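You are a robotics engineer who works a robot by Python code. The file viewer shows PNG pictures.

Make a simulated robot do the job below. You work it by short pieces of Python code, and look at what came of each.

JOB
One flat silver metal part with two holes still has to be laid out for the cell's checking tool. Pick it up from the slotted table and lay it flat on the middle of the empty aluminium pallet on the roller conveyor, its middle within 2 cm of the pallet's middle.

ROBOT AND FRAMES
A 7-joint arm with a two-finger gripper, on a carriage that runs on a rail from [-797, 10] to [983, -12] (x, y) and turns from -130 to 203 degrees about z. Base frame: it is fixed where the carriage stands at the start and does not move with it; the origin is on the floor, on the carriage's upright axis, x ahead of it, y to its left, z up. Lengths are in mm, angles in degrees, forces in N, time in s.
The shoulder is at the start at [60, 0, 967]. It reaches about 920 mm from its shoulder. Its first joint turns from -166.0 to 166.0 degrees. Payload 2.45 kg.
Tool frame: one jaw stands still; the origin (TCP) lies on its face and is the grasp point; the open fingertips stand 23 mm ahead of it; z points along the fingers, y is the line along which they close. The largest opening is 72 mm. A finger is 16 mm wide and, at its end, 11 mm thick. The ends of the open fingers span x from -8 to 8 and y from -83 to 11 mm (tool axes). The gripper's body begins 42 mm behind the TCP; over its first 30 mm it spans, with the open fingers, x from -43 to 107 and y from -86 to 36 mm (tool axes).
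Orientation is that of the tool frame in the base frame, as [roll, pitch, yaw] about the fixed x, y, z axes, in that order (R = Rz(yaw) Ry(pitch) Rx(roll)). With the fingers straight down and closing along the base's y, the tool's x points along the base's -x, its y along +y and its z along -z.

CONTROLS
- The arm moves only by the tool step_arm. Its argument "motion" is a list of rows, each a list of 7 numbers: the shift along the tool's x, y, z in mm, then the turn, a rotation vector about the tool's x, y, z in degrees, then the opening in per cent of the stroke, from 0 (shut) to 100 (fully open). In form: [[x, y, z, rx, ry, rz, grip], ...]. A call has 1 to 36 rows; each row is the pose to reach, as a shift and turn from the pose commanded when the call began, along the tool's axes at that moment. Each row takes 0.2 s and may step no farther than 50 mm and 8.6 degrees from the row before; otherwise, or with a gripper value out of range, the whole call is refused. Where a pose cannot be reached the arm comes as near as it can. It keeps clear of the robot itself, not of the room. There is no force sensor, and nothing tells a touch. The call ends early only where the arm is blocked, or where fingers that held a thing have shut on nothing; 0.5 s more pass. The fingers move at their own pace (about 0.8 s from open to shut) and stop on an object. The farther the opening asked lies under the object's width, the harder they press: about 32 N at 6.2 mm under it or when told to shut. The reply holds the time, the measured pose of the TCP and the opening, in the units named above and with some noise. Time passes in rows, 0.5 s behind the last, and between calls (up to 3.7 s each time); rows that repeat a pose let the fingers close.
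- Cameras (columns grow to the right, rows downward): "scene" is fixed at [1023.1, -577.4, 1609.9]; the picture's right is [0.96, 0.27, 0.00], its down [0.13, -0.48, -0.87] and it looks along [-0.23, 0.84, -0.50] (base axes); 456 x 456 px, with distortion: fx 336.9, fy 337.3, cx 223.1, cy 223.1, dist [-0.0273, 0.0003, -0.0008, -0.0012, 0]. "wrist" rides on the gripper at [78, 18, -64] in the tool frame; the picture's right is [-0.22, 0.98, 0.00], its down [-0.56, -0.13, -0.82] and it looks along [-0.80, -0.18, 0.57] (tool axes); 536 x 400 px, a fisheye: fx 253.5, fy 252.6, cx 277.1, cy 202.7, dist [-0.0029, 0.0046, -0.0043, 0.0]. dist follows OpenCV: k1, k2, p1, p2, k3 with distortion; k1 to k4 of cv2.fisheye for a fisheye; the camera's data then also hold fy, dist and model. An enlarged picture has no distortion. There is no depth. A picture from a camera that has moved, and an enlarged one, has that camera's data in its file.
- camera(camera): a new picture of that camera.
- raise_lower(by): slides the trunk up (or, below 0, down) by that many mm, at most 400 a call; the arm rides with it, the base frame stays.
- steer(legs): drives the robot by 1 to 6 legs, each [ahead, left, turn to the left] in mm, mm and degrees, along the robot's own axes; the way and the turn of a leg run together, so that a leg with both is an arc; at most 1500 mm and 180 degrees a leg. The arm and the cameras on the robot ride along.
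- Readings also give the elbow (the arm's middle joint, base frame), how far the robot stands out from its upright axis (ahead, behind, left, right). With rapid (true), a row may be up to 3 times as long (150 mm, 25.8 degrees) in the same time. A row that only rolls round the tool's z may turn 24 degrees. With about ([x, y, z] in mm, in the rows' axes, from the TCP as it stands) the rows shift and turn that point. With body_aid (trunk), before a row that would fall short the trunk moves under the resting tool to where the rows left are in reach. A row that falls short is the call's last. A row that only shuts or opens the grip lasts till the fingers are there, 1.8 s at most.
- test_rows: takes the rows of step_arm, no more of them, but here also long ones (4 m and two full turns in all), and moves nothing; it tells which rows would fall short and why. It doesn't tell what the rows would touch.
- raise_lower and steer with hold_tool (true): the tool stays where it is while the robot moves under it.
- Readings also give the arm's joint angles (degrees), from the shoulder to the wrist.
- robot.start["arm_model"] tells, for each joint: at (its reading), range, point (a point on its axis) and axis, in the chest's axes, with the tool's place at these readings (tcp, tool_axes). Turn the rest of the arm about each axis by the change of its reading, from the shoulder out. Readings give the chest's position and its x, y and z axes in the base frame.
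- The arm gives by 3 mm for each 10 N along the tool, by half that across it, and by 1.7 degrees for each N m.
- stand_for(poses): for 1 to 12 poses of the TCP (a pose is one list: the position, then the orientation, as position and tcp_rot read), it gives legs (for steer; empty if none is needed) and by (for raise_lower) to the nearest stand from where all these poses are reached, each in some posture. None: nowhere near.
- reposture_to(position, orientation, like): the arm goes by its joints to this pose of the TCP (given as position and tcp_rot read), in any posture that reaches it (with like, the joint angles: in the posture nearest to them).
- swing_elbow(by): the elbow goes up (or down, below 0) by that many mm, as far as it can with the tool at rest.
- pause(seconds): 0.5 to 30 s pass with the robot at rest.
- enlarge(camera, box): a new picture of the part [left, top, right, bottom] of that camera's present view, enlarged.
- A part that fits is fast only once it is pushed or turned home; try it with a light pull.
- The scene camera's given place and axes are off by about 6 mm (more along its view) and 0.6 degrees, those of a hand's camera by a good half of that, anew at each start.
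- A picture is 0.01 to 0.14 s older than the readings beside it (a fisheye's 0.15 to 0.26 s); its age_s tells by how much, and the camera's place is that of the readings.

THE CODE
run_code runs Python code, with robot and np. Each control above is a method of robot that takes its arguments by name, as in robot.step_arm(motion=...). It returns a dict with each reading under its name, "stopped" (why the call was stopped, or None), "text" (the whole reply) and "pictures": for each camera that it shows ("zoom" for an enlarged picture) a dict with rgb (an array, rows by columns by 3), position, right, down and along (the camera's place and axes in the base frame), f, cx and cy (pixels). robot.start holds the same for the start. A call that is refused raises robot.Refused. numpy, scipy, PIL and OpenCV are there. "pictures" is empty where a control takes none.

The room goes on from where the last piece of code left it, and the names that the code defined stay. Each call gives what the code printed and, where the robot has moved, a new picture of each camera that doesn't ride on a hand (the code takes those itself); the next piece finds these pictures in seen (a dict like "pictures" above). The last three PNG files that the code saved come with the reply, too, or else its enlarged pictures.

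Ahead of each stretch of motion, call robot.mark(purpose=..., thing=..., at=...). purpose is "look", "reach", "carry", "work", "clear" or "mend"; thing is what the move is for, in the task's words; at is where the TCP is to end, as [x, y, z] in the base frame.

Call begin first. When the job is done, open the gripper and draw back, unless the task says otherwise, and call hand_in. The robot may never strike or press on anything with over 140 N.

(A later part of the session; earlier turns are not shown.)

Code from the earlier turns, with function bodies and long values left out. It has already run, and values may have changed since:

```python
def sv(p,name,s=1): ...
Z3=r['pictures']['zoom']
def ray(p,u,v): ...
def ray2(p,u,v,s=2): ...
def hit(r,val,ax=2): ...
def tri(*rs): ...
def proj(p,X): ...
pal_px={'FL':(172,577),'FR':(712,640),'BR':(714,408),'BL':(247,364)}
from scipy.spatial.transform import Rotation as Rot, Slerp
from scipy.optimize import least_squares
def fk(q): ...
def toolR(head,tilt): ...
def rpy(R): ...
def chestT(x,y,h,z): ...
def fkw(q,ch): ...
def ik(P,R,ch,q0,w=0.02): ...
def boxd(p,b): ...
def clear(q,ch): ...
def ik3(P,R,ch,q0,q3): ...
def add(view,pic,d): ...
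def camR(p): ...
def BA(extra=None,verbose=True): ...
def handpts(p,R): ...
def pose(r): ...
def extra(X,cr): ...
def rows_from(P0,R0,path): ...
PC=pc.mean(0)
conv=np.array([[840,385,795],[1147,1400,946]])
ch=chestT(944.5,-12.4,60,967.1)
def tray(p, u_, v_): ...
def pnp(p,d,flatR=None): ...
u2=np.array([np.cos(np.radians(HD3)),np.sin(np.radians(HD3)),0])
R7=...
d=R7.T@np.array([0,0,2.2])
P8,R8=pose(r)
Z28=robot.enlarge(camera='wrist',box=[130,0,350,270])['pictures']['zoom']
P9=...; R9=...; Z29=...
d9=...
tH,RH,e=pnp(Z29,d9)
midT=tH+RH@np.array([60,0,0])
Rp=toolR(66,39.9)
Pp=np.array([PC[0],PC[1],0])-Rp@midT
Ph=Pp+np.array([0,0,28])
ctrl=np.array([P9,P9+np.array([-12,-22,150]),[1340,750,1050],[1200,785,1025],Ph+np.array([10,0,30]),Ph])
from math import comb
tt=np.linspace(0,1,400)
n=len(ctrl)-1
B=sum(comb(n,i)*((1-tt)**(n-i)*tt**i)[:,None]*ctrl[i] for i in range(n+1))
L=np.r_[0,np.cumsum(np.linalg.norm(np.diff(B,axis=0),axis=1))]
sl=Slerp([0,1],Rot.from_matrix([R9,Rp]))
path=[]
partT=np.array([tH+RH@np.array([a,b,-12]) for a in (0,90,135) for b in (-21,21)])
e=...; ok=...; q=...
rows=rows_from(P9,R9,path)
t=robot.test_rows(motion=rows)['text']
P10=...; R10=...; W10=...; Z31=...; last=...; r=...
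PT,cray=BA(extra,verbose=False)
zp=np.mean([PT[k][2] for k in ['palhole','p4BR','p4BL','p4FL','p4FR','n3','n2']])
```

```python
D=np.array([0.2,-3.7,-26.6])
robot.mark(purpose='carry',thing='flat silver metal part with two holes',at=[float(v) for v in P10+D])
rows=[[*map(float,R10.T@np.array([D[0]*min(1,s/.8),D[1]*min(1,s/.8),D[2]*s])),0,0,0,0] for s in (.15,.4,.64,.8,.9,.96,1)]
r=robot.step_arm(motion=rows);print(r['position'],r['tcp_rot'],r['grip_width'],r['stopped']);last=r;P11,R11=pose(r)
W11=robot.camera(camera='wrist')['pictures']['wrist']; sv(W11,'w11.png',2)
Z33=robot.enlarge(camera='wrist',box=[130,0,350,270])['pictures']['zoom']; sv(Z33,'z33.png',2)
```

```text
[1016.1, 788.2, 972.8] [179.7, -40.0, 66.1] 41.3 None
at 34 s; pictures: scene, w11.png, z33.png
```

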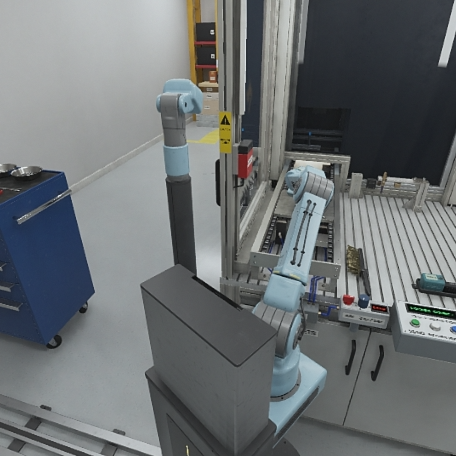

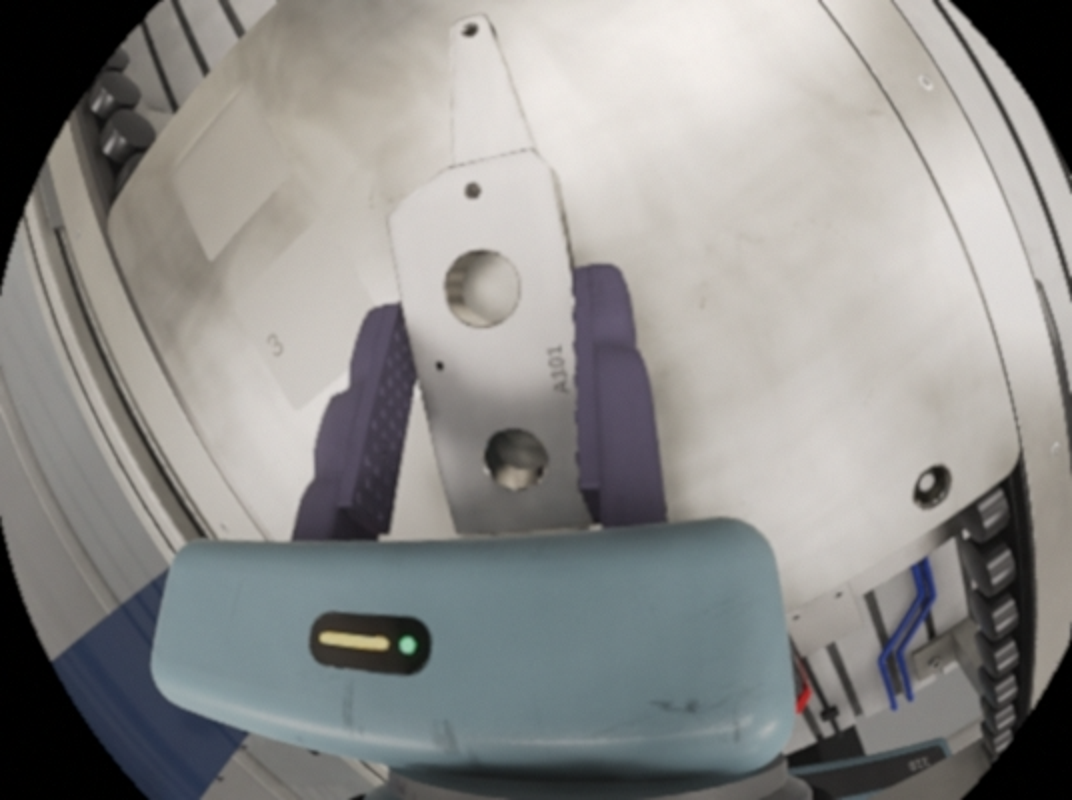

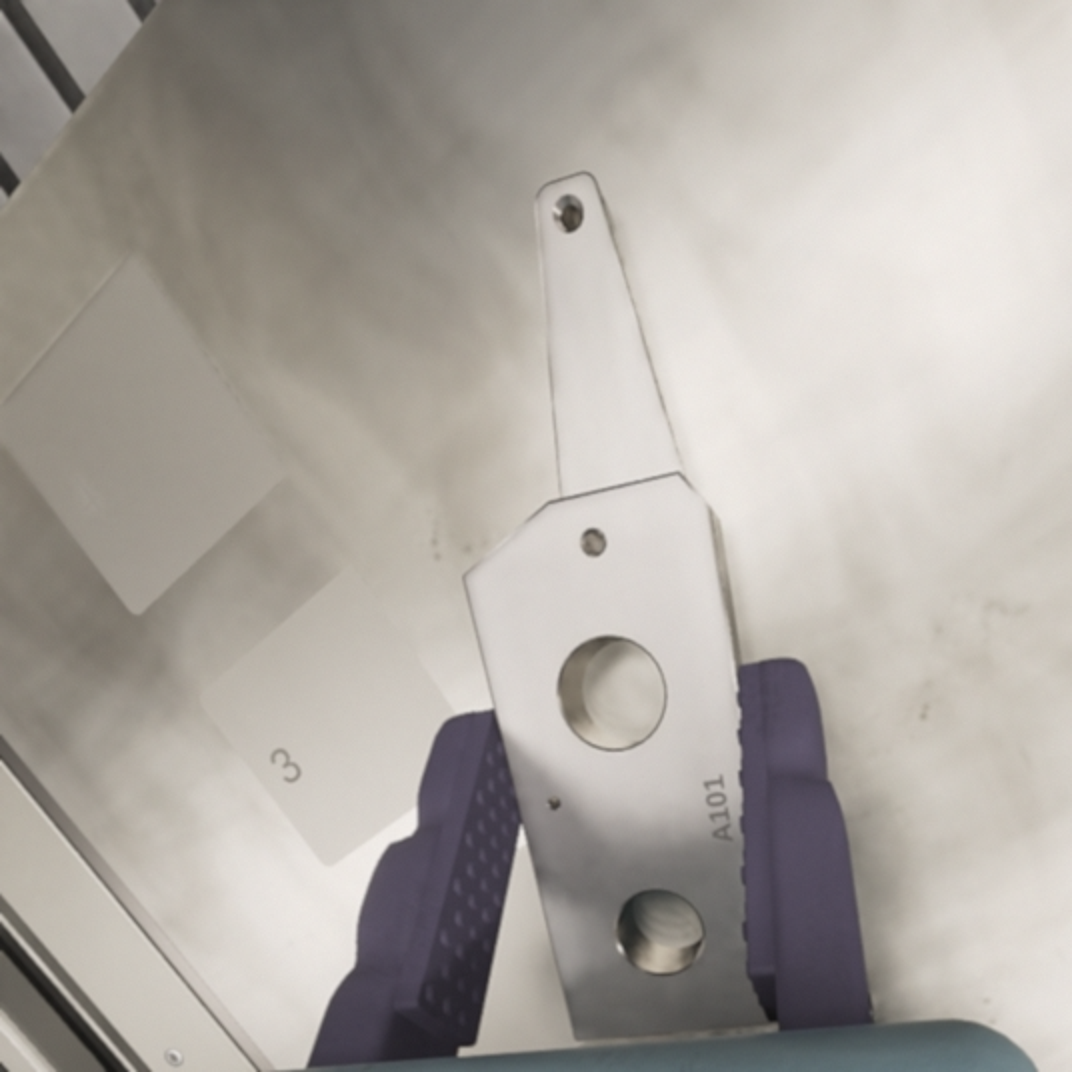

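```python
def toolpose(obs,P,R):
    rs=[(PT[k],)+tray(p,*uv) for p,d in obs for k,uv in d.items()]
    def f(x):
        Rr=Rot.from_rotvec(x[3:]).as_matrix()@R
        return np.concatenate([np.cross(Rr.T@(X-x[:3])-o,d) for X,o,d in rs])
    s=least_squares(f,np.r_[P,0,0,0]);return s.x[:3],Rot.from_rotvec(s.x[3:]).as_matrix()@R,np.abs(s.fun).max()
o10=[(W10,{'palhole':(902,464),'rail3':(1018,432),'rail4':(896,112)}),(Z31,{'p4BR':(263,342),'p4FL':(253,638),'p4FR':(386,521),'lr4':(265,1020),'n3':(376,764)})]
o11=[(W11,{'palhole':(932,486),'rail3':(1055,447),'rail4':(926,83)}),(Z33,{'p4BR':(136,250),'p4FL':(136,617),'p4FR':(291,473),'lr4':(174,1057),'n3':(286,765)})]
for o,P,R in ((o10,P10,R10),(o11,P11,R11)):
    p,Rr,e=toolpose(o,P,R);print(p,rpy(Rr),e,'part middle top',p+Rr@midT,'gap',(p+Rr@midT)[2]-11.8-947.9)
```

```text
[1013.9  792.6  998.3] [179.7 -40.   66.3] 0.17543759319464414 part middle top [1001.7  817.5  984.6] gap 24.86380277697924
[1014.2  788.7  973.2] [179.5 -40.2  66.6] 0.5845766236104879 part middle top [1001.9  813.6  959.5] gap -0.18239303837981424
at 34 s; pictures: none, as the robot has not moved
```

```python
up_=np.array([np.cos(np.radians(66)),np.sin(np.radians(66)),0]);rp_=np.array([up_[1],-up_[0],0])
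E=np.array([10,-110,125.])
pts=[(np.zeros(3),78),(0.5*rp_+[0,0,.5],78),(2*rp_+[0,0,1.5],78),(3.5*rp_+[0,0,3],78)]
b=pts[-1][0]
for t in np.linspace(0,1,10)[1:]:
    s=3*t*t-2*t**3;d=E-b
    pts.append((b+np.array([d[0]*s**1.5,d[1]*s**1.5,d[2]*s]),100))
rows=[[*map(float,R11.T@p),0,0,0,g] for p,g in pts]
t=robot.test_rows(motion=rows)['text'];print(t)
if 'every row' in t:
    robot.mark(purpose='clear',thing='flat silver metal part with two holes',at=[float(v) for v in P11+E])
    r=robot.step_arm(motion=rows);print(r['text']);last=r;P12,R12=pose(r)
    W12=robot.camera(camera='wrist')['pictures']['wrist']; sv(W12,'w12.png',2)
    Z34=robot.enlarge(camera='wrist',box=[110,0,350,200])['pictures']['zoom']; sv(Z34,'z34.png',2)
    Z35=robot.enlarge(camera='scene',box=[230,130,456,356])['pictures']['zoom']; sv(Z35,'z35.png',2)
```

```text
every row is in reach
time_s: 37.8
position: [1023.6, 676.6, 1097.4]
tcp_rot: [179.9, -40.2, 66.0]
grip_width: 72.1
joint angles: [-9.1, 28.8, 31.6, 84.6, 142.8, -49.4, 69.6]
elbow: [1037.6, 261.3, 1305.8]
joints allow a turn about the tool's z of: [120.0, -270.0]
trunk travel left (down, up): [-450.0, 140.0]
robot x, y, heading: [947.5, -13.0, 60.0]
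stands out: [675.0, 1062.0, 1761.0, 277.0]
chest position: [944.2, -11.7, 968.0]
chest axes: [[0.5003, 0.8658, 0.0002], [-0.8658, 0.5003, 0.0001], [0.0, -0.0002, 1.0]]
at 38 s; pictures: scene, w12.png, z34.png, z35.png
```

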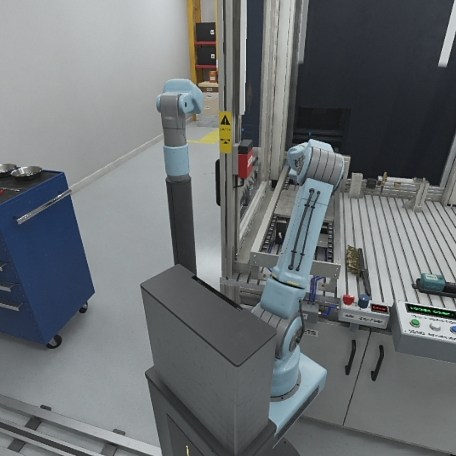

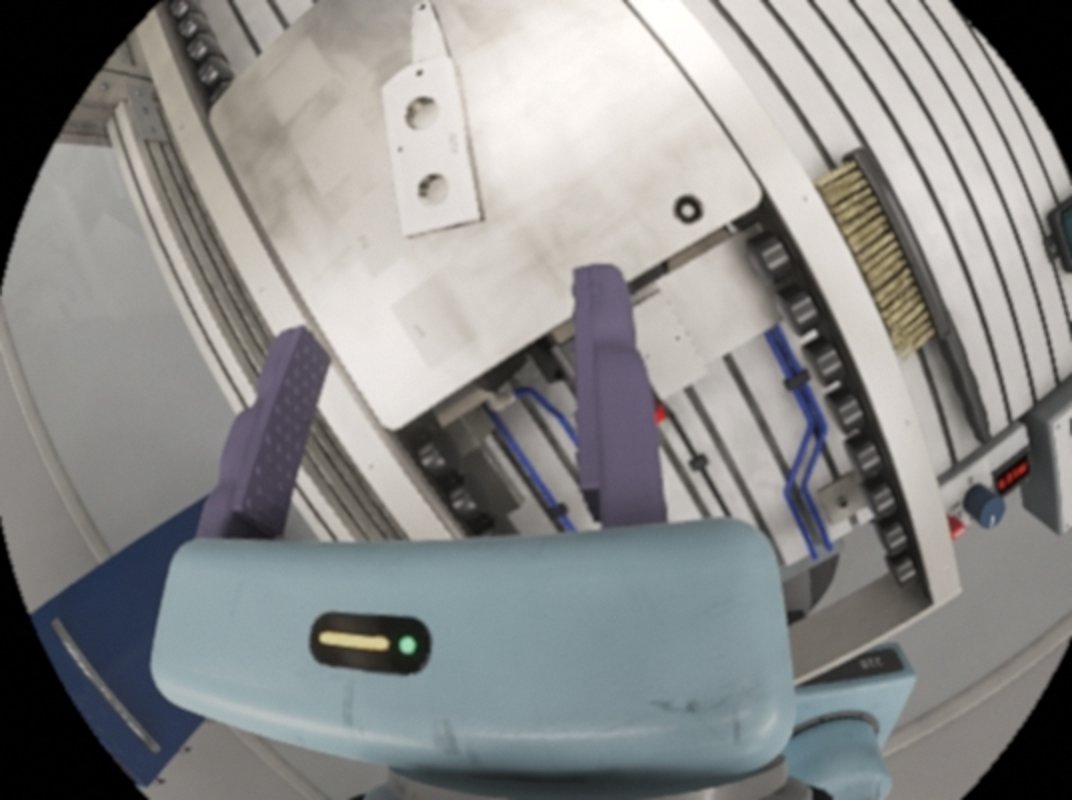

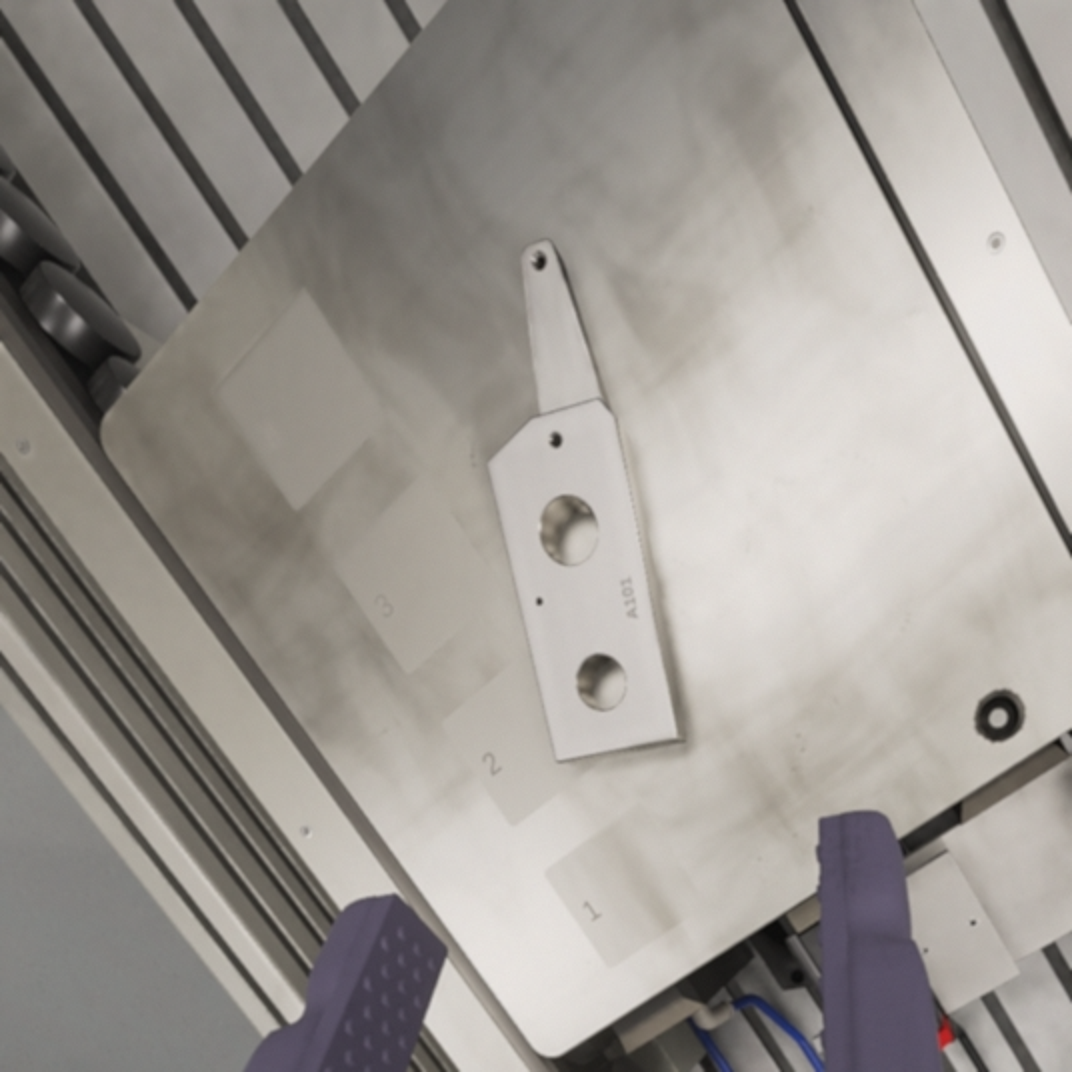

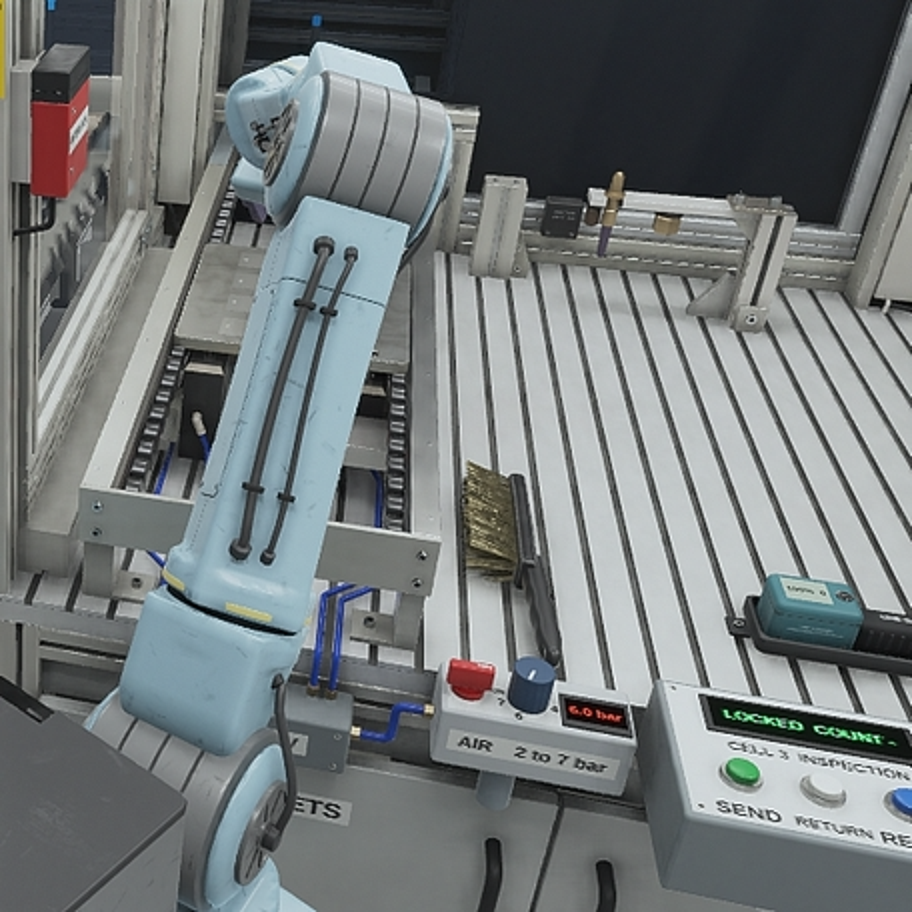

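```python
def wh(uv,z):
    o,d=tray(Z34,*uv);return hit((P12+R12@o,R12@d),z)
ed={'far':[(192,311),(415,40)],'left':[(200,600),(480,980)],'right':[(785,0),(1065,545)],'near':[(610,1024),(1060,736)]}
Ln={}
for k,v in ed.items():
    a,b=[wh(x,947.9) for x in v];print(k,a,b);Ln[k]=np.cross(np.r_[a[:2],1],np.r_[b[:2],1])
cs=[np.cross(Ln[a],Ln[b]) for a in('far','near') for b in('left','right')];cs=np.array([c[:2]/c[2] for c in cs]);cen=cs.mean(0);print(cs,cen)
t,R,e=pnp(Z34,{'A':(557,760),'B':(677,738),'D':(488,464),'h1':(601,682),'h2':(569,530),'s1':(539,601),'s2':(555,439),'s3':(537,259)})
print('lie',rpy(R12@R),e)
for n,a in (('mass centre',52.7),('outline centre',67.5)):
    X=P12+R12@(t+R@np.array([a,0,0]));print(n,X,np.linalg.norm(X[:2]-cen).round(1))
```

```text
far [940.4 940.9 947.9] [1040.7  939.6  947.9]
left [881.7 883.9 947.9] [881.3 725.9 947.9]
right [1124.7  879.   947.9] [1121.9  727.6  947.9]
near [914.6 685.3 947.9] [1096.   682.5  947.9]
[[ 881.8  941.7]
 [1125.8  938.4]
 [ 881.2  685.8]
 [1121.1  682.1]] [1002.5  812. ]
lie [-0.2 -0.6 65.7] 0.3024861344043046
mass centre [1000.1  805.5  959.1] 6.9
outline centre [1006.2  819.   959.3] 7.9
at 38 s; pictures: none, as the robot has not moved
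```

Request:
hand_in()

```text
Handed in.
```

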